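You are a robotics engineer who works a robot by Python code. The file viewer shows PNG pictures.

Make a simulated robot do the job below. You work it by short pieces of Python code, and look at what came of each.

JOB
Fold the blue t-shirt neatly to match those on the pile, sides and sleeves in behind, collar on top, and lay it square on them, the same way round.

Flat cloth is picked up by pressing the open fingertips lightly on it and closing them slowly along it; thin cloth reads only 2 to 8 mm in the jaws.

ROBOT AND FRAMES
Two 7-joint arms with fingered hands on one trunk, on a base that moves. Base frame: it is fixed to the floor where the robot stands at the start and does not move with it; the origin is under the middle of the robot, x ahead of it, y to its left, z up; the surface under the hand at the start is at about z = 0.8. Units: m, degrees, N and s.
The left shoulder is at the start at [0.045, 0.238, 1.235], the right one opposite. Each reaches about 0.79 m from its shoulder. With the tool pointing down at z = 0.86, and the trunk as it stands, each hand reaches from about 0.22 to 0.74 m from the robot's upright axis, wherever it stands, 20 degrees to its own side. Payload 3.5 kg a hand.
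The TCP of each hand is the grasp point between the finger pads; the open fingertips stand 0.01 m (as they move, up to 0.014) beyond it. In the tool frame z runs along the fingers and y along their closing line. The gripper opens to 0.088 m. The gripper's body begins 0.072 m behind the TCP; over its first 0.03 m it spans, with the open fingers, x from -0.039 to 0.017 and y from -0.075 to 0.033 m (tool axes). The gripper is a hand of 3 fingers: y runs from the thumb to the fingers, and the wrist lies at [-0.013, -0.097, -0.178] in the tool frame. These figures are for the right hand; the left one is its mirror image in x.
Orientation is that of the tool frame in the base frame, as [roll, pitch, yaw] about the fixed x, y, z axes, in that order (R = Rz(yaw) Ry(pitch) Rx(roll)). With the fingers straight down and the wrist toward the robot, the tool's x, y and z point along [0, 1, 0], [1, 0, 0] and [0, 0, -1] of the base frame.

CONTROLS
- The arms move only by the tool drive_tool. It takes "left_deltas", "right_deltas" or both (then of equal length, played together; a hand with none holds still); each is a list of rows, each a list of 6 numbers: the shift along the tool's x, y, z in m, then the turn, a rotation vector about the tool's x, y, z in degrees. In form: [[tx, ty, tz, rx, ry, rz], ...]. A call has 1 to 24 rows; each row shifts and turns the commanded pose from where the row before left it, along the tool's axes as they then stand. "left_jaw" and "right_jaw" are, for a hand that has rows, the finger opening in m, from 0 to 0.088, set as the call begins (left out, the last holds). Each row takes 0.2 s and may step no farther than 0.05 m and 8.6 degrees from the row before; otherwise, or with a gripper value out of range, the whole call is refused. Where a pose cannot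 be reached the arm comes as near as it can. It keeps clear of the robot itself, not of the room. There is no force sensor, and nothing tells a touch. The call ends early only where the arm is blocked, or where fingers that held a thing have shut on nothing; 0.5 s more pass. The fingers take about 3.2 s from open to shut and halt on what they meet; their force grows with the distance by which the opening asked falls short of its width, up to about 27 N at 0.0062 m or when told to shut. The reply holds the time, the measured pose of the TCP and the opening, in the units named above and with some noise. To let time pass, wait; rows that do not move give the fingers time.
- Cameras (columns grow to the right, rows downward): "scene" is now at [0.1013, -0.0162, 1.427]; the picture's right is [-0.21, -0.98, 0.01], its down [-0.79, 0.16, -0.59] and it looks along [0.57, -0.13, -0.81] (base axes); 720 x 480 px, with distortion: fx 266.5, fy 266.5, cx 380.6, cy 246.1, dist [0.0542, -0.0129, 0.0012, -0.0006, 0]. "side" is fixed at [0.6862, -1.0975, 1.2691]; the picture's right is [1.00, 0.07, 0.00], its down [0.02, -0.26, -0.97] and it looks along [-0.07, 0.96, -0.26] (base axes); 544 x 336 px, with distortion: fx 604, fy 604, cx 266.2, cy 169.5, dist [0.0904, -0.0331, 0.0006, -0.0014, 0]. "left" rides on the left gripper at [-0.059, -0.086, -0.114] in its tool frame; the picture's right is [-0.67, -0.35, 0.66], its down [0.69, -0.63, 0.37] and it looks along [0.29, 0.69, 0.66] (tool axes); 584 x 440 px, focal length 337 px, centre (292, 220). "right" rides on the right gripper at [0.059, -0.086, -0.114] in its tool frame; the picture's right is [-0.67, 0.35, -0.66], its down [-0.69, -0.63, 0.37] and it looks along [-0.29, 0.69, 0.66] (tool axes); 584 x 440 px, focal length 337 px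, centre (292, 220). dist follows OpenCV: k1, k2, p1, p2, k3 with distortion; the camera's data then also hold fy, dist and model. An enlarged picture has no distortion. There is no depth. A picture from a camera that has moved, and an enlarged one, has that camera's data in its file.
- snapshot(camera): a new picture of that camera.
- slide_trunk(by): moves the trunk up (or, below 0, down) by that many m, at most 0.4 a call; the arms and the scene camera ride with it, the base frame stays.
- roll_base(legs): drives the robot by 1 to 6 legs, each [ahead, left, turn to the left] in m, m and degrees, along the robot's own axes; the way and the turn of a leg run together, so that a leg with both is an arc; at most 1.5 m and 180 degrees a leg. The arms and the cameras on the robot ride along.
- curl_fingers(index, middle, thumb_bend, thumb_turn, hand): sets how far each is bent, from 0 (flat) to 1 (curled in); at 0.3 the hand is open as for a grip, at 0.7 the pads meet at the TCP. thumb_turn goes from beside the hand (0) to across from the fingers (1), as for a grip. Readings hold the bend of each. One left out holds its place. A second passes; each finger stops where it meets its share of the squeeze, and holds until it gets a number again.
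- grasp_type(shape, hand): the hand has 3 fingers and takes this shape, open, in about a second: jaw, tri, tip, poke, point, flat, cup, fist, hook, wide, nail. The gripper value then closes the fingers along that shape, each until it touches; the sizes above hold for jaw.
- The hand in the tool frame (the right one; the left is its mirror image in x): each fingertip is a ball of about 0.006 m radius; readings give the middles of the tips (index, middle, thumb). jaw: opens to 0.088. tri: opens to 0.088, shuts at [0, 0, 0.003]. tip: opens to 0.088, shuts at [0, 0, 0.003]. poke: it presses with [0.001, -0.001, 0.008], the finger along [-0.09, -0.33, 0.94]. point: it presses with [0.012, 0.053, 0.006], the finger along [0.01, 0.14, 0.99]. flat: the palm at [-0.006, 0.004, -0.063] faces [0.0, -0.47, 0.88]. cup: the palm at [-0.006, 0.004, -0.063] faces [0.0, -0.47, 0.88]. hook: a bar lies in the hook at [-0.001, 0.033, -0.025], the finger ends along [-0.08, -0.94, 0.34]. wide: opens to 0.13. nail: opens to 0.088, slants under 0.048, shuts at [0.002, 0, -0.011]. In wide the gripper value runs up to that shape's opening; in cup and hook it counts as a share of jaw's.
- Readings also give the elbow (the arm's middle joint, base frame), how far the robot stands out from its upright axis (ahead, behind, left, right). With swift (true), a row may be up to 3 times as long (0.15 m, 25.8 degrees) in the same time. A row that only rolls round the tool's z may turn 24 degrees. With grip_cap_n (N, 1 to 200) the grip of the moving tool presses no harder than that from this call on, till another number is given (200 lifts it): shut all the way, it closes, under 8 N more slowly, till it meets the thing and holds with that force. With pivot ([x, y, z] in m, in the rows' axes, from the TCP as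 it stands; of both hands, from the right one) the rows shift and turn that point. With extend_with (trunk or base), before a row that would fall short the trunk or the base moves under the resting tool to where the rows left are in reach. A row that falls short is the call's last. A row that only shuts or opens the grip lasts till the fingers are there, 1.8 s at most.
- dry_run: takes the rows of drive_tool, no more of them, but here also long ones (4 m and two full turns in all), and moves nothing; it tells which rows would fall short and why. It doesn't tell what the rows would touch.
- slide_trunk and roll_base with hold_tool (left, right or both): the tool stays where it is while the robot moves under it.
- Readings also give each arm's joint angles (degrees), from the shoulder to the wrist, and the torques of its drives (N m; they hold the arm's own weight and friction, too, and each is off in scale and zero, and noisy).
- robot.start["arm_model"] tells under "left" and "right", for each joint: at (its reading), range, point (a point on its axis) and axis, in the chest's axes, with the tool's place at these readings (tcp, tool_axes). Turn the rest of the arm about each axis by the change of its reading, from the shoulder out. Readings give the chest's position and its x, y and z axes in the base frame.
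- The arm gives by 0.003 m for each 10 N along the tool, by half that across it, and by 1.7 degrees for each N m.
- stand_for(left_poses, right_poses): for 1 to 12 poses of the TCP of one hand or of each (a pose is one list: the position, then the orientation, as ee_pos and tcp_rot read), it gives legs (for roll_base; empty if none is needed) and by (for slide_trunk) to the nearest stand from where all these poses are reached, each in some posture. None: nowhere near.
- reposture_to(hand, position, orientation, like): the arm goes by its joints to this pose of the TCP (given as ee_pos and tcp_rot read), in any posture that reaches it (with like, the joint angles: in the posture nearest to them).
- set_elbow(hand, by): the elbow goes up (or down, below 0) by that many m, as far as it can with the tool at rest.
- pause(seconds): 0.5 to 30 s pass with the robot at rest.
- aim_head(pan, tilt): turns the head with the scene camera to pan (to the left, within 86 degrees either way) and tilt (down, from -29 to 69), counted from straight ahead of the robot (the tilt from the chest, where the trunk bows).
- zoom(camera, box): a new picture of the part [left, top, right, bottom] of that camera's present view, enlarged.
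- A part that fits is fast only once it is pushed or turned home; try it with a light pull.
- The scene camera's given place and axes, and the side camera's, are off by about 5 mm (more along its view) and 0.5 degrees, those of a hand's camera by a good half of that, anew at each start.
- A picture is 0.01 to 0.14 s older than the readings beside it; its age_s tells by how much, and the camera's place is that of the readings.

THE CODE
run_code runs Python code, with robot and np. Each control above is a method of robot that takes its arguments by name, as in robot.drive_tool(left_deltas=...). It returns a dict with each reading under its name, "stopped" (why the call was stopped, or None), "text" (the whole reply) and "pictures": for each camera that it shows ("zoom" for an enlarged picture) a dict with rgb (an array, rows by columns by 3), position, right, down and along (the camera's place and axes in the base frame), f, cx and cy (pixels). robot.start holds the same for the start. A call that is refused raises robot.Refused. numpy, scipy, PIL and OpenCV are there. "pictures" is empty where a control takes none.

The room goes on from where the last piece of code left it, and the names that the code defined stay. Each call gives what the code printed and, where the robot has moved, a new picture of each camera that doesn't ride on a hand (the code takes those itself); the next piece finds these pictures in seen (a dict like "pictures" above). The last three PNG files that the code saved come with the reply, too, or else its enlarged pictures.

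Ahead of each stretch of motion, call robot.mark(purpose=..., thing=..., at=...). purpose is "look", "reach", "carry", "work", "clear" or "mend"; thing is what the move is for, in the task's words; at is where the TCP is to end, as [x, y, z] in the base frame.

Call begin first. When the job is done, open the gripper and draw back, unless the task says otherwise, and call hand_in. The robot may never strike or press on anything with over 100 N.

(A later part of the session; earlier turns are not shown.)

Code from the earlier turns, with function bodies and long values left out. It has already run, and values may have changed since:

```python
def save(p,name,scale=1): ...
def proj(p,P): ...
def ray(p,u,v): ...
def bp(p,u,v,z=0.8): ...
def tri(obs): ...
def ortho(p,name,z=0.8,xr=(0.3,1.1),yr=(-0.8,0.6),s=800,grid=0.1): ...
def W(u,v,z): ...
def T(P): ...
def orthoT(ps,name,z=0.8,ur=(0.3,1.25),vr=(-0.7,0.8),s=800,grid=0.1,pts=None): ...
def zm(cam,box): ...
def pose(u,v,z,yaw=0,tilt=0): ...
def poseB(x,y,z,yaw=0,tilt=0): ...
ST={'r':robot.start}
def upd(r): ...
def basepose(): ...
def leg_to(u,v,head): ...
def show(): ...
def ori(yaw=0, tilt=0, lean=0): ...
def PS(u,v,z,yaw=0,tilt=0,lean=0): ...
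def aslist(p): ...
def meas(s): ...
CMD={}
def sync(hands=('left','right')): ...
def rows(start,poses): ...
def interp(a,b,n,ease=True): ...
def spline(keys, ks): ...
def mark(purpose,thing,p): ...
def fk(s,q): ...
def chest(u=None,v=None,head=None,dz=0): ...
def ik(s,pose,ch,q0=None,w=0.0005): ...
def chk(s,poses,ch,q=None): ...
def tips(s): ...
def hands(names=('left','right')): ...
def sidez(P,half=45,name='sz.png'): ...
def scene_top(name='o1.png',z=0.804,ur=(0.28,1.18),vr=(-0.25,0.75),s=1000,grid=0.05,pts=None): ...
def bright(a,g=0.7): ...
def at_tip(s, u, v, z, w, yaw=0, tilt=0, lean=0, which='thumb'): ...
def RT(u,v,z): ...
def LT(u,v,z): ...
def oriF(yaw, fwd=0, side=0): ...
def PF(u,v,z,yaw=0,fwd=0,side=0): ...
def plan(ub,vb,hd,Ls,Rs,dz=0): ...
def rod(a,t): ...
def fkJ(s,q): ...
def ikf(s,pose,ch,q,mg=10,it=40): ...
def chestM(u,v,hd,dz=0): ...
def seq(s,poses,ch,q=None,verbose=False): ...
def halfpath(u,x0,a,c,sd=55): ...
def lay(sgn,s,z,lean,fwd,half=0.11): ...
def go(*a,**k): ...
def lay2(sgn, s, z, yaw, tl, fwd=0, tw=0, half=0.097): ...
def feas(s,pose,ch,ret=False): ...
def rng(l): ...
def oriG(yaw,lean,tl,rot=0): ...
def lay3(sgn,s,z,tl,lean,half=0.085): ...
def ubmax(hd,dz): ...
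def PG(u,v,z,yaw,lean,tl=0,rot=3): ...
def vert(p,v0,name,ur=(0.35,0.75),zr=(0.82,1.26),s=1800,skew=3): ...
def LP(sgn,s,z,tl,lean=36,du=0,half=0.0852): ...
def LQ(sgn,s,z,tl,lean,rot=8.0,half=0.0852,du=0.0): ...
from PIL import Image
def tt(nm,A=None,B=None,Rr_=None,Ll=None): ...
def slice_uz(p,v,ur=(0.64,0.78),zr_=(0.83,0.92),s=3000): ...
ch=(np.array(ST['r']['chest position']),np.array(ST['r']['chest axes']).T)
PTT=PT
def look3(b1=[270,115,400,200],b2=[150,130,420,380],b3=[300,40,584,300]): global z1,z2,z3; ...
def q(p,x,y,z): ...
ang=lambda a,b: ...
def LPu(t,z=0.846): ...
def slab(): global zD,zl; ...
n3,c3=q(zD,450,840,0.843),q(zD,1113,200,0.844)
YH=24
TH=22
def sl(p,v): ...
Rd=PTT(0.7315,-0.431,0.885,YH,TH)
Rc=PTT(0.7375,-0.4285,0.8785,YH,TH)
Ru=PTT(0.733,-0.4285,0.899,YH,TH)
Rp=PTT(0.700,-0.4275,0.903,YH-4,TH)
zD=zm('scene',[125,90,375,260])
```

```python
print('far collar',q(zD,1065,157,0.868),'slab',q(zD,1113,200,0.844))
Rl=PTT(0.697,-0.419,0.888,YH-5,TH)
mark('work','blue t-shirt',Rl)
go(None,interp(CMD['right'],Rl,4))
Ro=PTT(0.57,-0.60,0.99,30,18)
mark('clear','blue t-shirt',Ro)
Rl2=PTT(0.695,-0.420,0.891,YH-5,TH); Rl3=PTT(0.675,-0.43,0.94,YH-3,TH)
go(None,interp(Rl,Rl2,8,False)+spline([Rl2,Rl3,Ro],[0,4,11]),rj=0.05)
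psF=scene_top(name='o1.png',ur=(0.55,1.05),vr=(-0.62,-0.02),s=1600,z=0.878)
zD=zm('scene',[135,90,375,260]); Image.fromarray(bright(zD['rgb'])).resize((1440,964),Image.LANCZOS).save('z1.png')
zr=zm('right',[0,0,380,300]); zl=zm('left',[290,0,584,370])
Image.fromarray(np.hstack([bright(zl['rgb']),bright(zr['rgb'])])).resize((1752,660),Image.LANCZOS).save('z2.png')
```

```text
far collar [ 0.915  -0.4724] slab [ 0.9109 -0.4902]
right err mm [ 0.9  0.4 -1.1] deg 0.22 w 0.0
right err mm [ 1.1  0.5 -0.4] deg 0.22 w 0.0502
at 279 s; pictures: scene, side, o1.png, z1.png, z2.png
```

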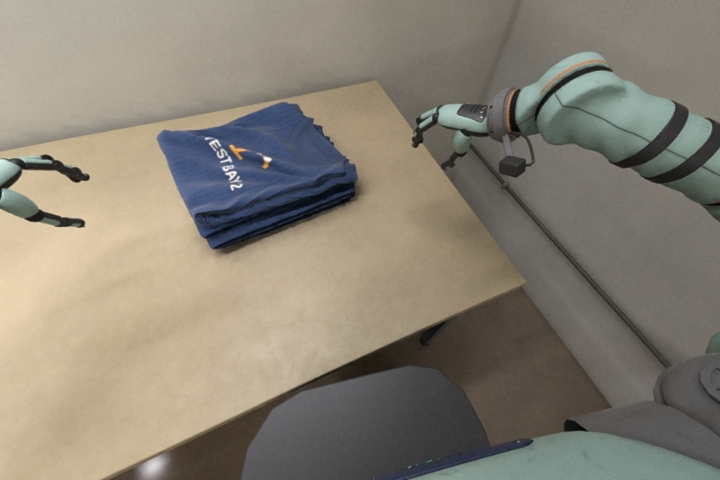

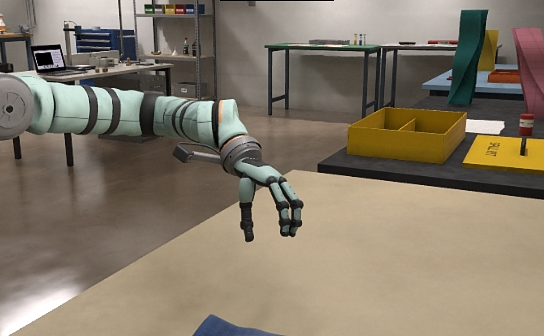

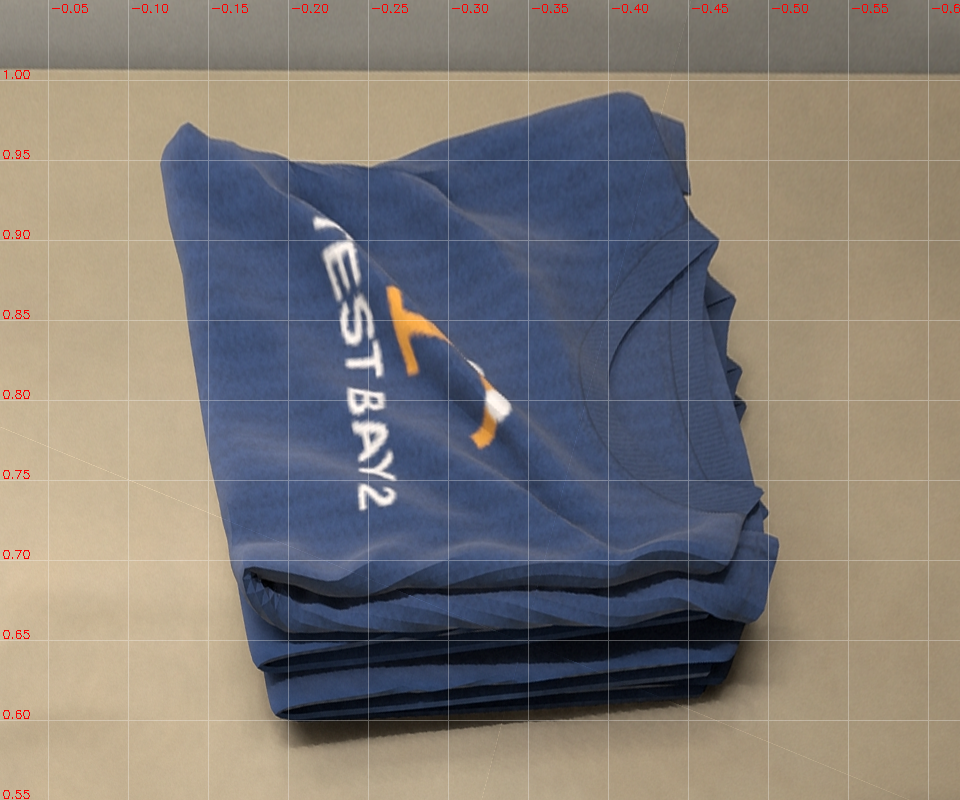

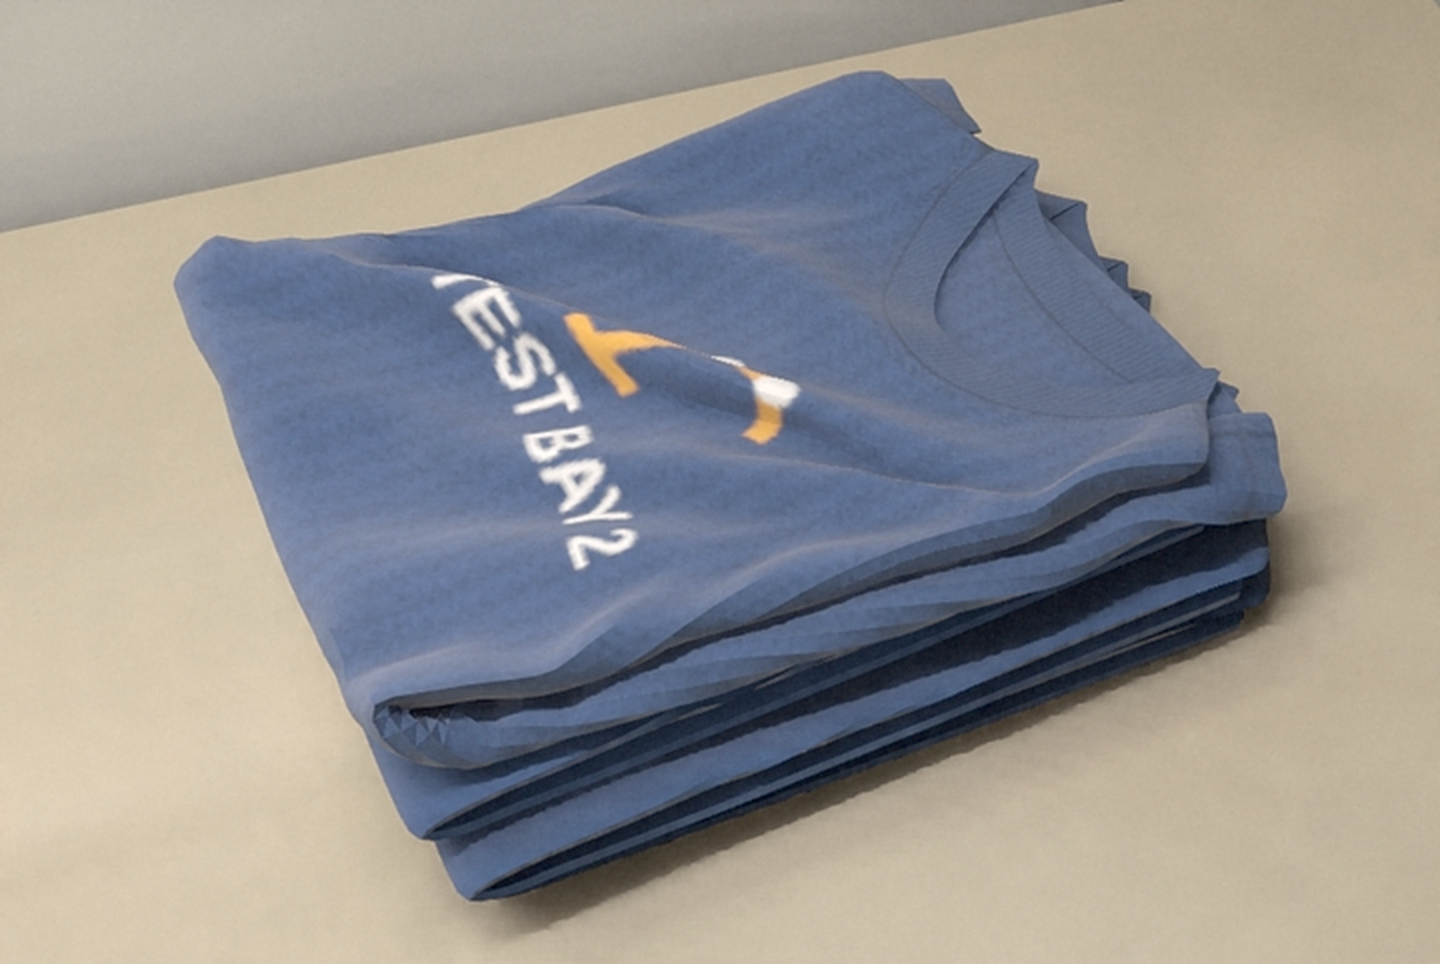

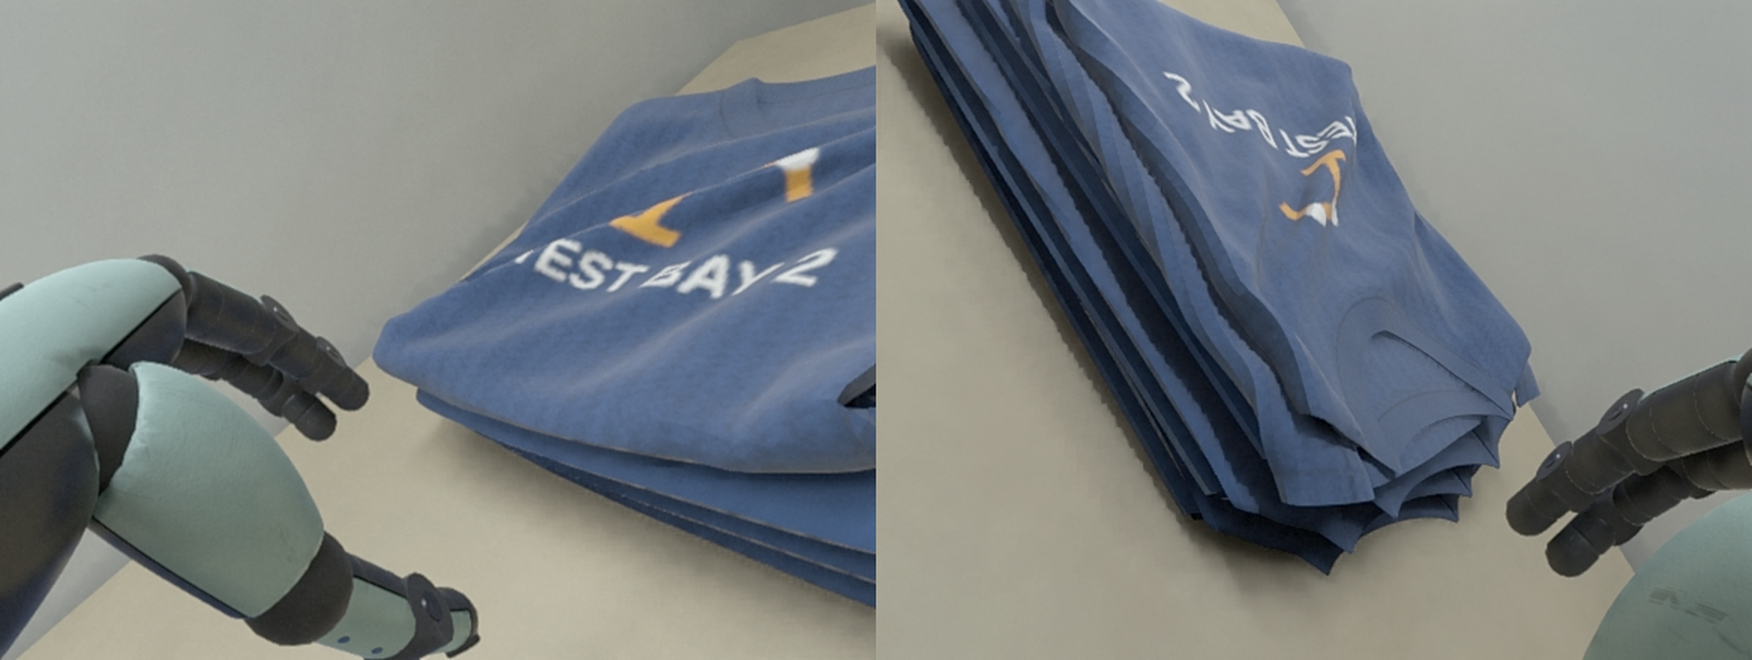

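```python
zS=zm('side',[180,270,380,336]); Image.fromarray(bright(zS['rgb'])).resize((zS['rgb'].shape[1]*2,zS['rgb'].shape[0]*2),Image.LANCZOS).save('zs.png')
aS=np.radians(7.4); bS=np.array([np.cos(aS),np.sin(aS)]); aSv=np.array([-np.sin(aS),np.cos(aS)]); FS=n3+0.141*bS
def t3(nm,D=None,Ll=None,Rr_=None):
    obs=[]
    if D: obs.append((zD,D[0]/2,D[1]/2))
    if Ll: obs.append((zl,Ll[0]/1.5,Ll[1]/1.5))
    if Rr_: obs.append((zr,(Rr_[0]-876)/1.5,Rr_[1]/1.5))
    X,e=tri(obs); t=T(X); d=t[:2]-FS
    print(f'{nm:18s}',np.round(t,3),'a,b',np.round([d@aSv,d@bS],3),np.round(np.abs(e).max(),1))
t3('fold far tip',(217,236),(387,319),(1350,65))
t3('collar far',(1038,158),(755,78),(1511,418))
t3('collar near',(1218,370),None,(1395,474))
t3('shoulder near',(1205,468),None,(1309,414))
t3('hem near low',(1280,511),None,(1282,502))
t3('hem near top',(1268,413),None,(1374,500))
t3('hem far out',(945,80),None,(1537,392))
t3('hem far in',(980,132),None,(1517,402))
t3('shoulder far',(880,71),(640,102),(1528,345))
t3('dot2',(778,390),(797,160),(1318,212))
t3('logo base far',(575,316),(613,222),(1344,152))
t3('2 bottom',(580,568),(815,284),(1165,76))
t3('slab collar far',(1086,204),None,(1499,467))
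t3('slab collar near',(1238,387),None,(1396,517))
t3('2nd collar far',(1128,262),None,(1472,495))
t3('3rd collar far',(1152,293),None,(1458,520))
```

```text
fold far tip       [ 0.929 -0.153  0.909] a,b [-0.019  0.127] 4.9
collar far         [ 0.905 -0.47   0.876] a,b [-0.331  0.063] 1.3
collar near        [ 0.752 -0.5    0.869] a,b [-0.34  -0.093] 0.4
shoulder near      [ 0.691 -0.473  0.883] a,b [-0.306 -0.15 ] 3.9
hem near low       [ 0.684 -0.5    0.855] a,b [-0.331 -0.16 ] 1.6
hem near top       [ 0.726 -0.512  0.867] a,b [-0.349 -0.12 ] 2.5
hem far out        [ 0.971 -0.447  0.879] a,b [-0.316  0.13 ] 0.8
hem far in         [ 0.938 -0.453  0.873] a,b [-0.318  0.097] 1.5
shoulder far       [ 0.954 -0.419  0.9  ] a,b [-0.286  0.118] 1.1
dot2               [ 0.787 -0.333  0.89 ] a,b [-0.179 -0.037] 4.2
logo base far      [ 0.846 -0.27   0.899] a,b [-0.124  0.03 ] 4.9
2 bottom           [ 0.729 -0.249  0.884] a,b [-0.088 -0.083] 4.4
slab collar far    [ 0.911 -0.491  0.844] a,b [-0.352  0.066] 2.0
slab collar near   [ 0.769 -0.513  0.844] a,b [-0.356 -0.078] 1.8
2nd collar far     [ 0.887 -0.501  0.827] a,b [-0.359  0.041] 2.0
3rd collar far     [ 0.885 -0.51   0.808] a,b [-0.367  0.037] 1.9
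at 279 s; pictures: zs.png
```

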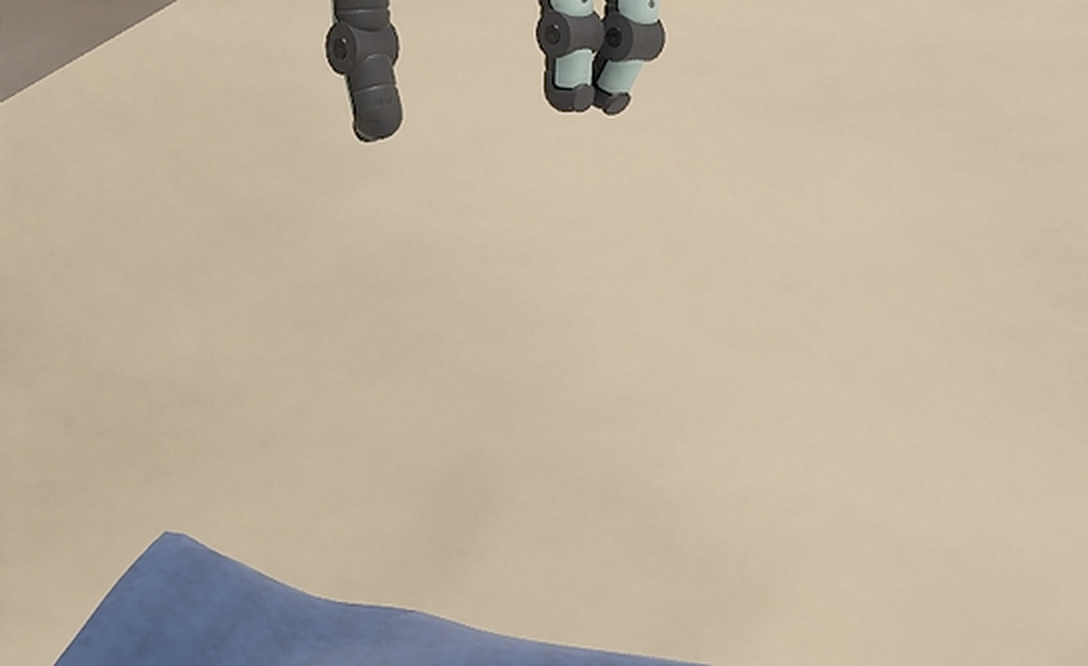

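```python
YS=24; RS=-42
P0=np.array([0.872,-0.322]); dS=np.array([0.28,-0.96])
La=PTT(*(P0-0.012*dS),0.925,YS,0,RS); Lb=PTT(*P0,0.8785,YS,0,RS); Lc=PTT(*(P0+0.028*dS),0.8785,YS,0,RS); Ld=PTT(*(P0+0.024*dS),0.93,YS,0,RS)
Lv=PTT(0.80,-0.20,0.975,8,9,-30)
seq('left',[Lv,La,Lb,Lc,Ld],ch,q=np.array(ST['r']['left_joint angles']),verbose=True)
L=spline([CMD['left'],Lv,La,Lb],[0,5,10,14])
go(L+interp(Lb,Lc,5)+interp(Lc,Ld,3),None,dry=True)
pts=[]
for P in (Lb,Lc):
    for t in ([-0.005,0.04,0.002],[0.009,0.04,0.003],[0,-0.04,0.002]):
        x=T(P[0]+P[1].apply(t)); pts.append(x[:2]); print(np.round(x,3))
orthoT(psF,'o1.png',z=0.888,ur=(0.55,1.05),vr=(-0.62,-0.02),s=1600,grid=0.05,pts=pts);
```

```text
left [ 0.8  -0.2   0.98] [ 51  57 -26  99  64 -72  89] 0.0 elbow [0.47 0.08 1.02]
   left [ 0.87 -0.31  0.92] [ 62  34 -31  73  45 -67 107] 0.1 elbow [ 0.51 -0.05  1.  ]
   left [ 0.87 -0.32  0.88] [ 61  30 -34  66  39 -59 106] 0.1 elbow [ 0.51 -0.06  0.98]
   left [ 0.88 -0.35  0.88] [ 64  26 -35  60  37 -57 106] 0.0 elbow [ 0.51 -0.09  0.99]
   left [ 0.88 -0.35  0.93] [ 66  28 -32  65  42 -66 107] 0.1 elbow [ 0.52 -0.08  1.01]
left_deltas 22 max step [0.038 5.772]
every row is in reach
left fingertips at the last pose, as now bent (base frame): [[0.732, -0.641, 0.931], [0.733, -0.63, 0.921], [0.661, -0.641, 0.928]]
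[ 0.911 -0.31   0.88 ]
[ 0.907 -0.301  0.87 ]
[ 0.836 -0.339  0.877]
[ 0.918 -0.337  0.88 ]
[ 0.914 -0.328  0.87 ]
[ 0.844 -0.366  0.877]
at 279 s; pictures: scene, side, o1.png
```

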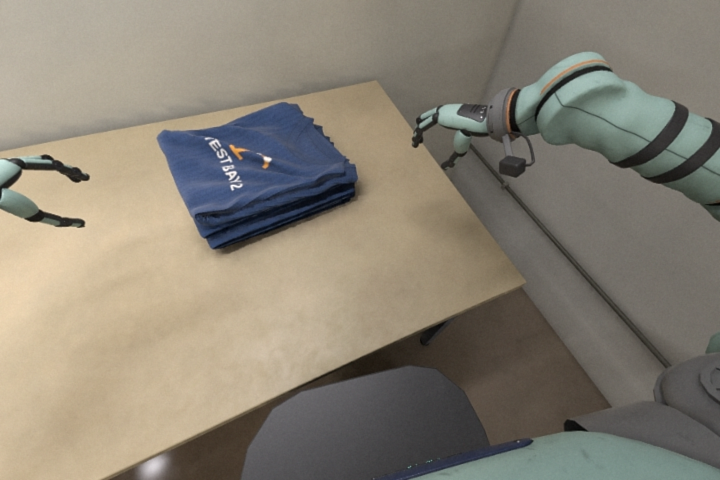

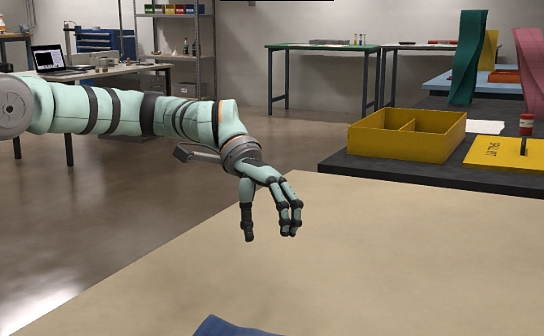

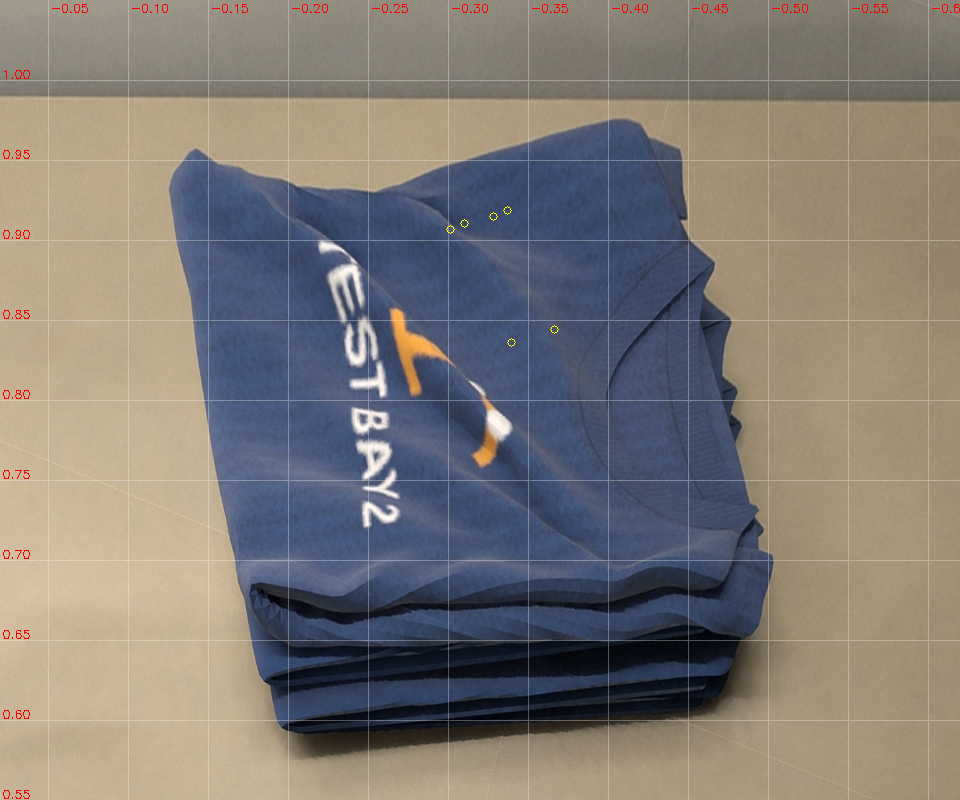

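```python
P0=np.array([0.864,-0.324]); TS=6; ZS=0.8825
La=PTT(*(P0-0.012*dS),0.928,YS,TS,RS); Lb=PTT(*P0,ZS,YS,TS,RS); Lc=PTT(*(P0+0.028*dS),ZS,YS,TS,RS)
L=spline([CMD['left'],Lv,La,Lb],[0,5,10,14])
mark('reach','blue t-shirt',Lb)
go(L,None,lj=0.07); print([np.round(T(t),4) for t in tips('left')])
zD=zm('scene',[135,90,375,260]); Image.fromarray(bright(zD['rgb'])).resize((1440,964),Image.LANCZOS).save('z1.png')
hl,hr=hands()
```

```text
left err mm [ 0.3 -0.1 -0.1] deg 0.14 w 0.0698
[array([ 0.9035, -0.313 ,  0.8873]), array([ 0.9004, -0.3027,  0.8785]), array([ 0.8278, -0.343 ,  0.8762])]
at 283 s; pictures: scene, side, z1.png, hands.png
```

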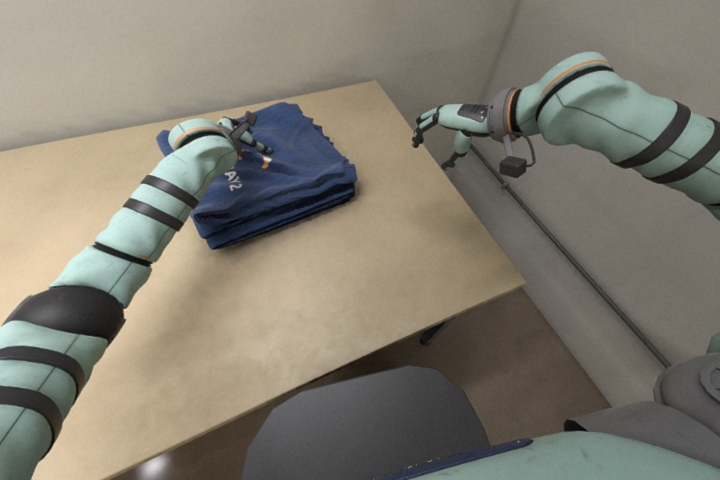

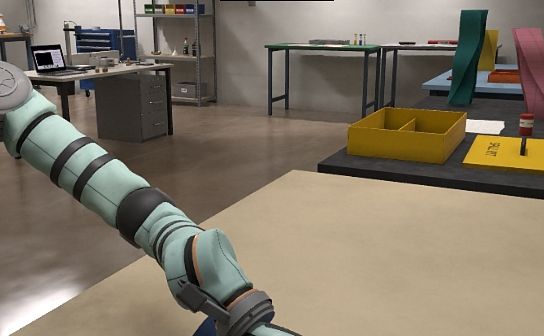

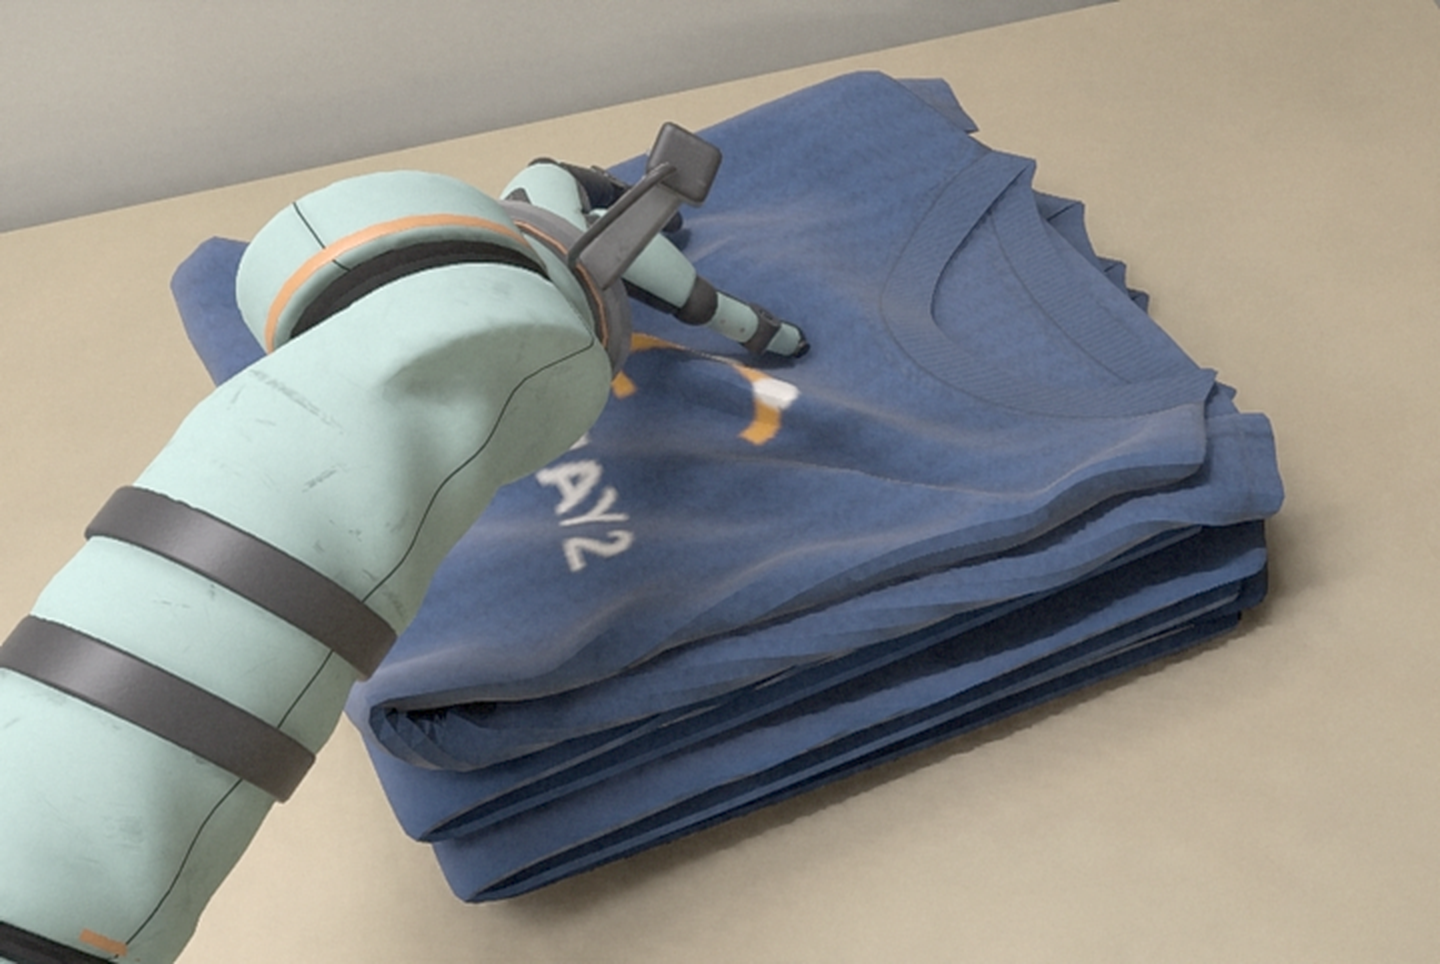

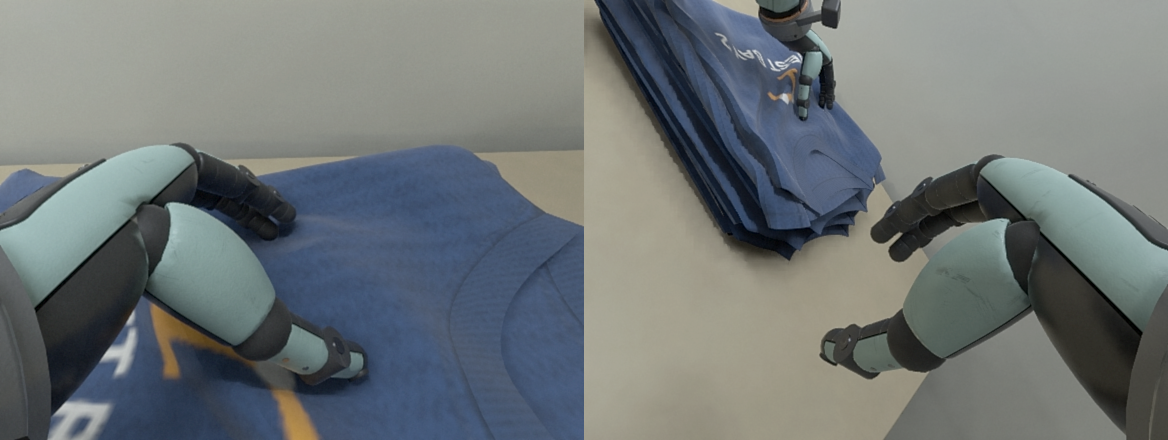

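```python
ZS=0.879
Lb2=PTT(*(P0+0.002*dS),ZS,YS,TS,RS); Lc=PTT(*(P0+0.027*dS),ZS,YS,TS,RS)
mark('work','blue t-shirt',Lc)
go([Lb2]+interp(Lb2,Lc,6),None)
zD=zm('scene',[135,90,375,260]); Image.fromarray(bright(zD['rgb'])).resize((1440,964),Image.LANCZOS).save('z1.png')
hl,hr=hands()
```

```text
left err mm [0.2 0.  0.4] deg 0.14 w 0.0698
at 286 s; pictures: scene, side, z1.png, hands.png
```

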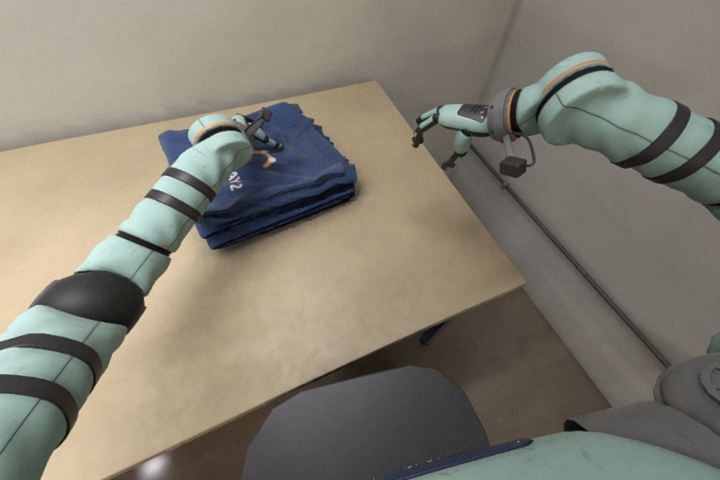

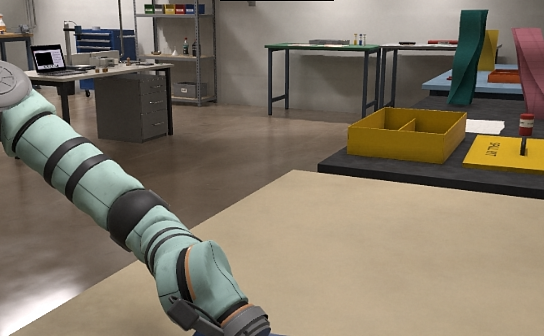

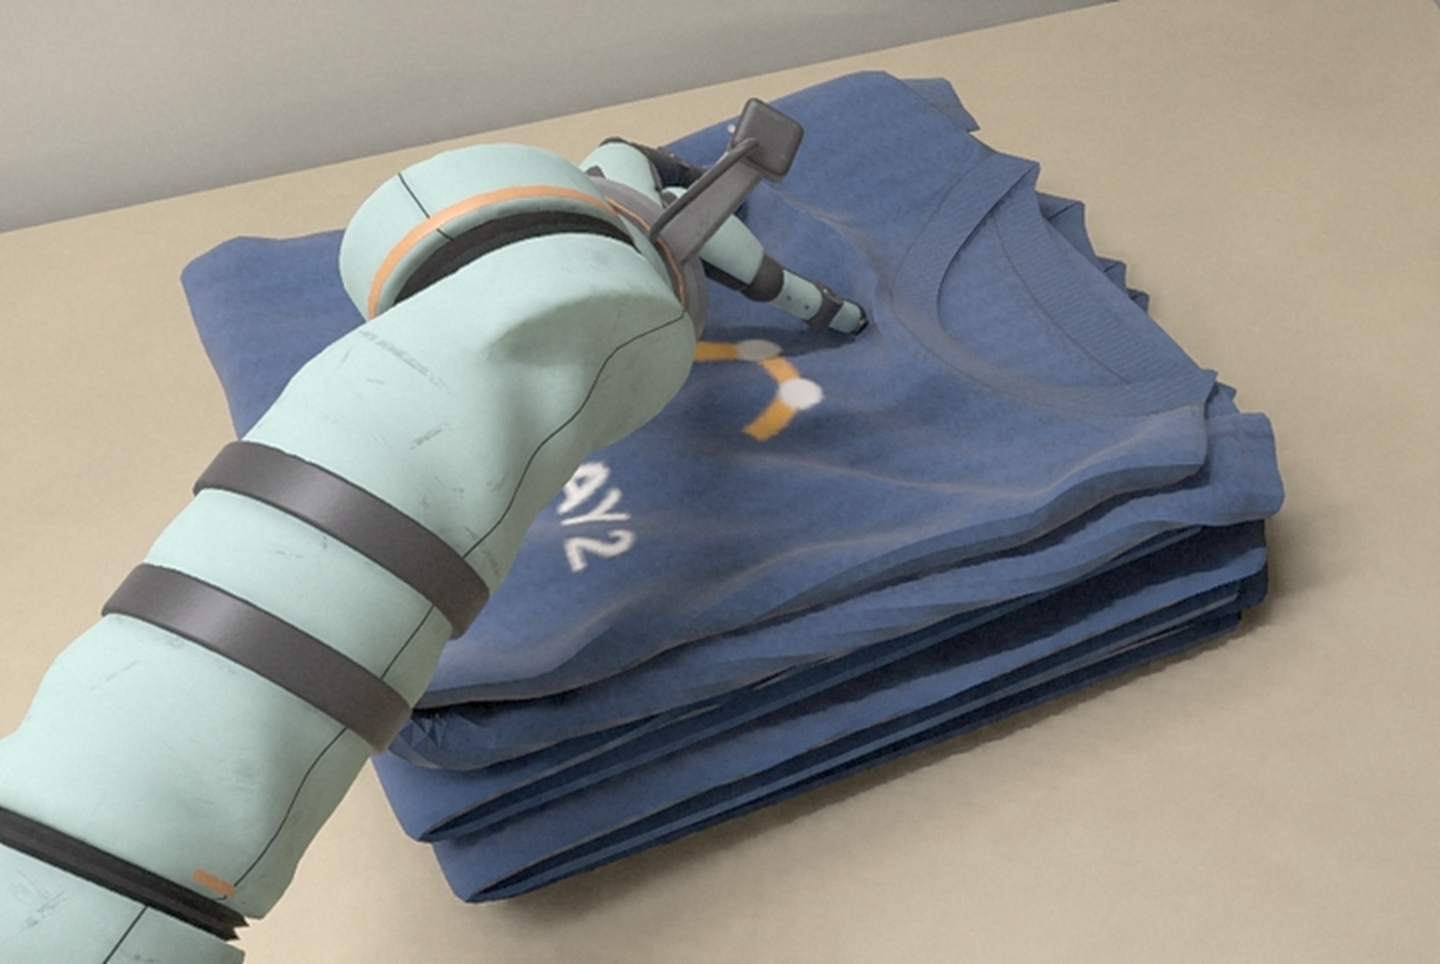

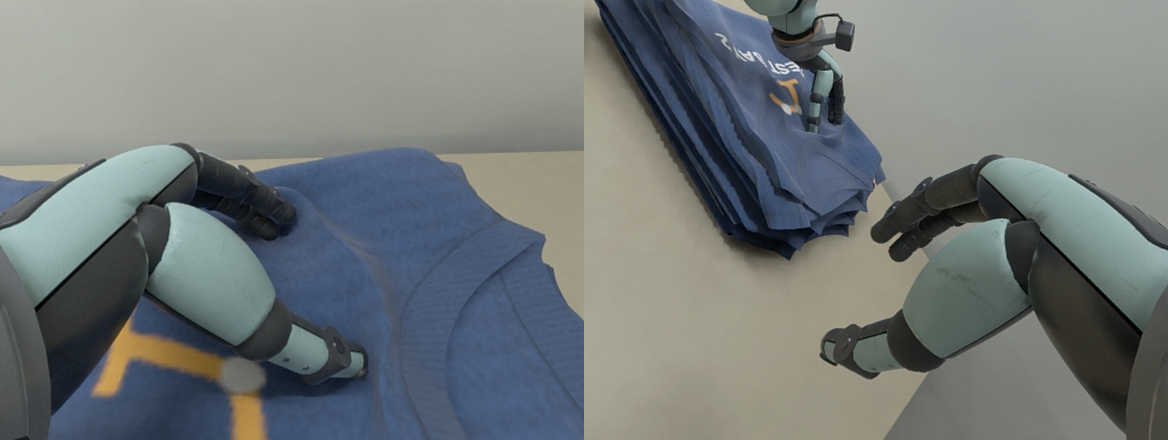

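```python
P1=np.array([0.912,-0.385]); Y1=15; T1=12; R1=-42
Le=PTT(*(P1-0.006*dS),0.922,Y1,T1,R1); Lf=PTT(*P1,0.881,Y1,T1,R1); Lg=PTT(*(P1+0.02*dS),0.881,Y1,T1,R1)
Lk=PTT(*(P0+0.027*dS),0.912,YS,TS,RS)
seq('left',[Lk,Le,Lf,Lg],ch,q=np.array(ST['r']['left_joint angles']),verbose=True)
L=spline([CMD['left'],Lk,Le],[0,3,7])
r=go(L+interp(Le,Lf,3)+interp(Lf,Lg,4),None,dry=True)
mark('work','blue t-shirt',Le)
go(L,None,lj=0.04)
zD=zm('scene',[135,90,375,260]); Image.fromarray(bright(zD['rgb'])).resize((1440,964),Image.LANCZOS).save('z1.png')
zr=zm('right',[60,0,380,280]); zl=zm('left',[0,0,584,440])
Image.fromarray(np.hstack([bright(zl['rgb']),bright(zr['rgb'])])).resize((1752,660),Image.LANCZOS).save('z2.png')
print([np.round(T(t),4) for t in tips('left')])
```

```text
left [ 0.87 -0.35  0.91] [ 62  26 -31  69  31 -63 108] 0.0 elbow [ 0.51 -0.09  0.98]
   left [ 0.91 -0.38  0.92] [ 71  24 -37  49  34 -42  90] 0.1 elbow [ 0.53 -0.12  1.02]
   left [ 0.91 -0.38  0.88] [ 71  20 -39  41  30 -34  89] 0.2 elbow [ 0.52 -0.14  1.01]
   left [ 0.92 -0.4   0.88] [ 76  15 -40  30  30 -29  87] 0.4 elbow [ 0.52 -0.17  1.03]
left_deltas 14 max step [0.018 4.079]
every row is in reach
left fingertips at the last pose, as now bent (base frame): [[0.751, -0.717, 0.89], [0.754, -0.706, 0.882], [0.672, -0.704, 0.87]]
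left err mm [ 0.6 -0.6  0. ] deg 0.16 w 0.0403
[array([ 0.936 , -0.3793,  0.9283]), array([ 0.9362, -0.3684,  0.9195]), array([ 0.8862, -0.3873,  0.9146])]
at 288 s; pictures: scene, side, z1.png, z2.png
```

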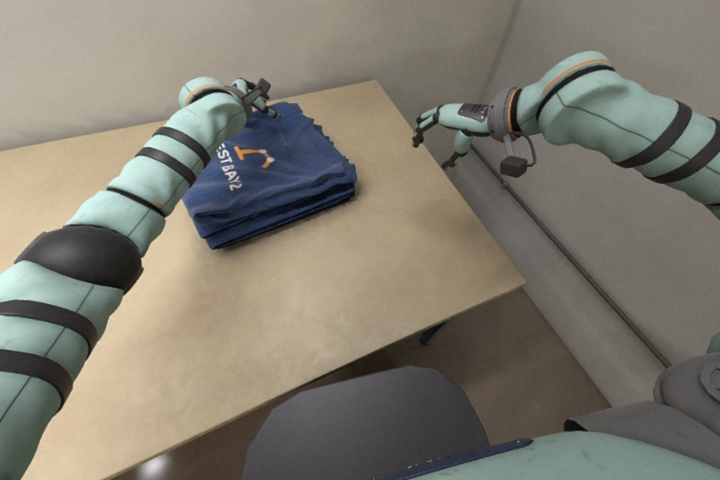

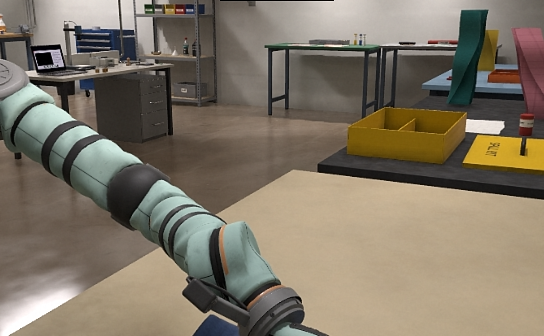

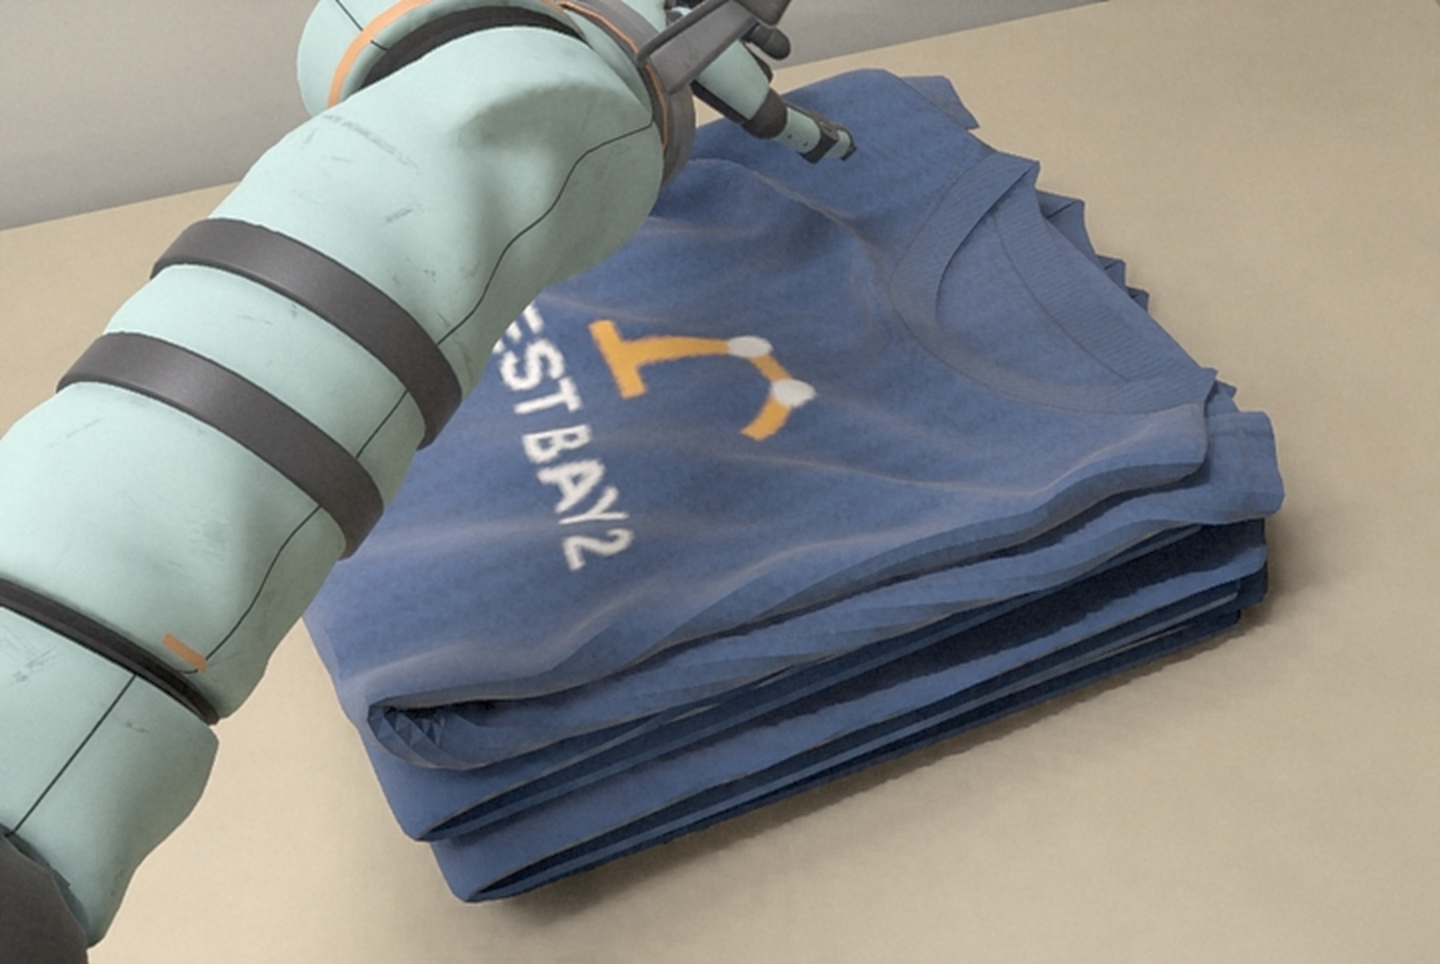

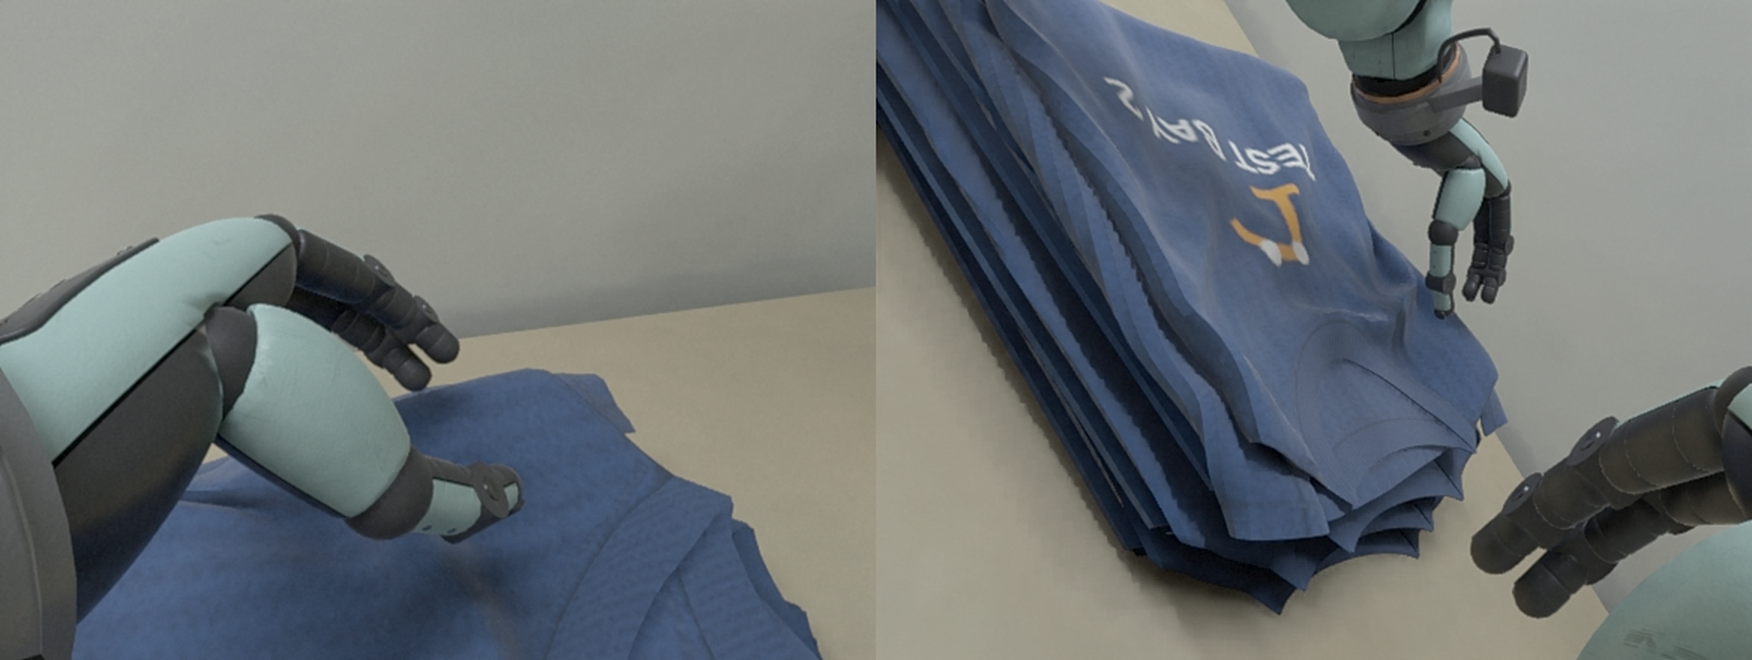

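```python
P1=np.array([0.912,-0.389]); dT=np.array([0.15,-0.99])
Lf=PTT(*P1,0.880,Y1,T1,R1); Lg=PTT(*(P1+0.022*dT),0.880,Y1,T1,R1)
mark('work','blue t-shirt',Lg)
go(interp(CMD['left'],Lf,4)+interp(Lf,Lg,6),None)
zD=zm('scene',[135,90,375,260]); Image.fromarray(bright(zD['rgb'])).resize((1440,964),Image.LANCZOS).save('z1.png')
zr=zm('right',[60,0,380,280]); zl=zm('left',[0,0,584,440])
Image.fromarray(np.hstack([bright(zl['rgb']),bright(zr['rgb'])])).resize((1752,660),Image.LANCZOS).save('z2.png')
print([np.round(T(t),4) for t in tips('left')])
```

```text
left err mm [1.2 0.  0.1] deg 0.23 w 0.0394
[array([ 0.9415, -0.4101,  0.8864]), array([ 0.9417, -0.3992,  0.8776]), array([ 0.8916, -0.4194,  0.8722])]
at 290 s; pictures: scene, side, z1.png, z2.png
```

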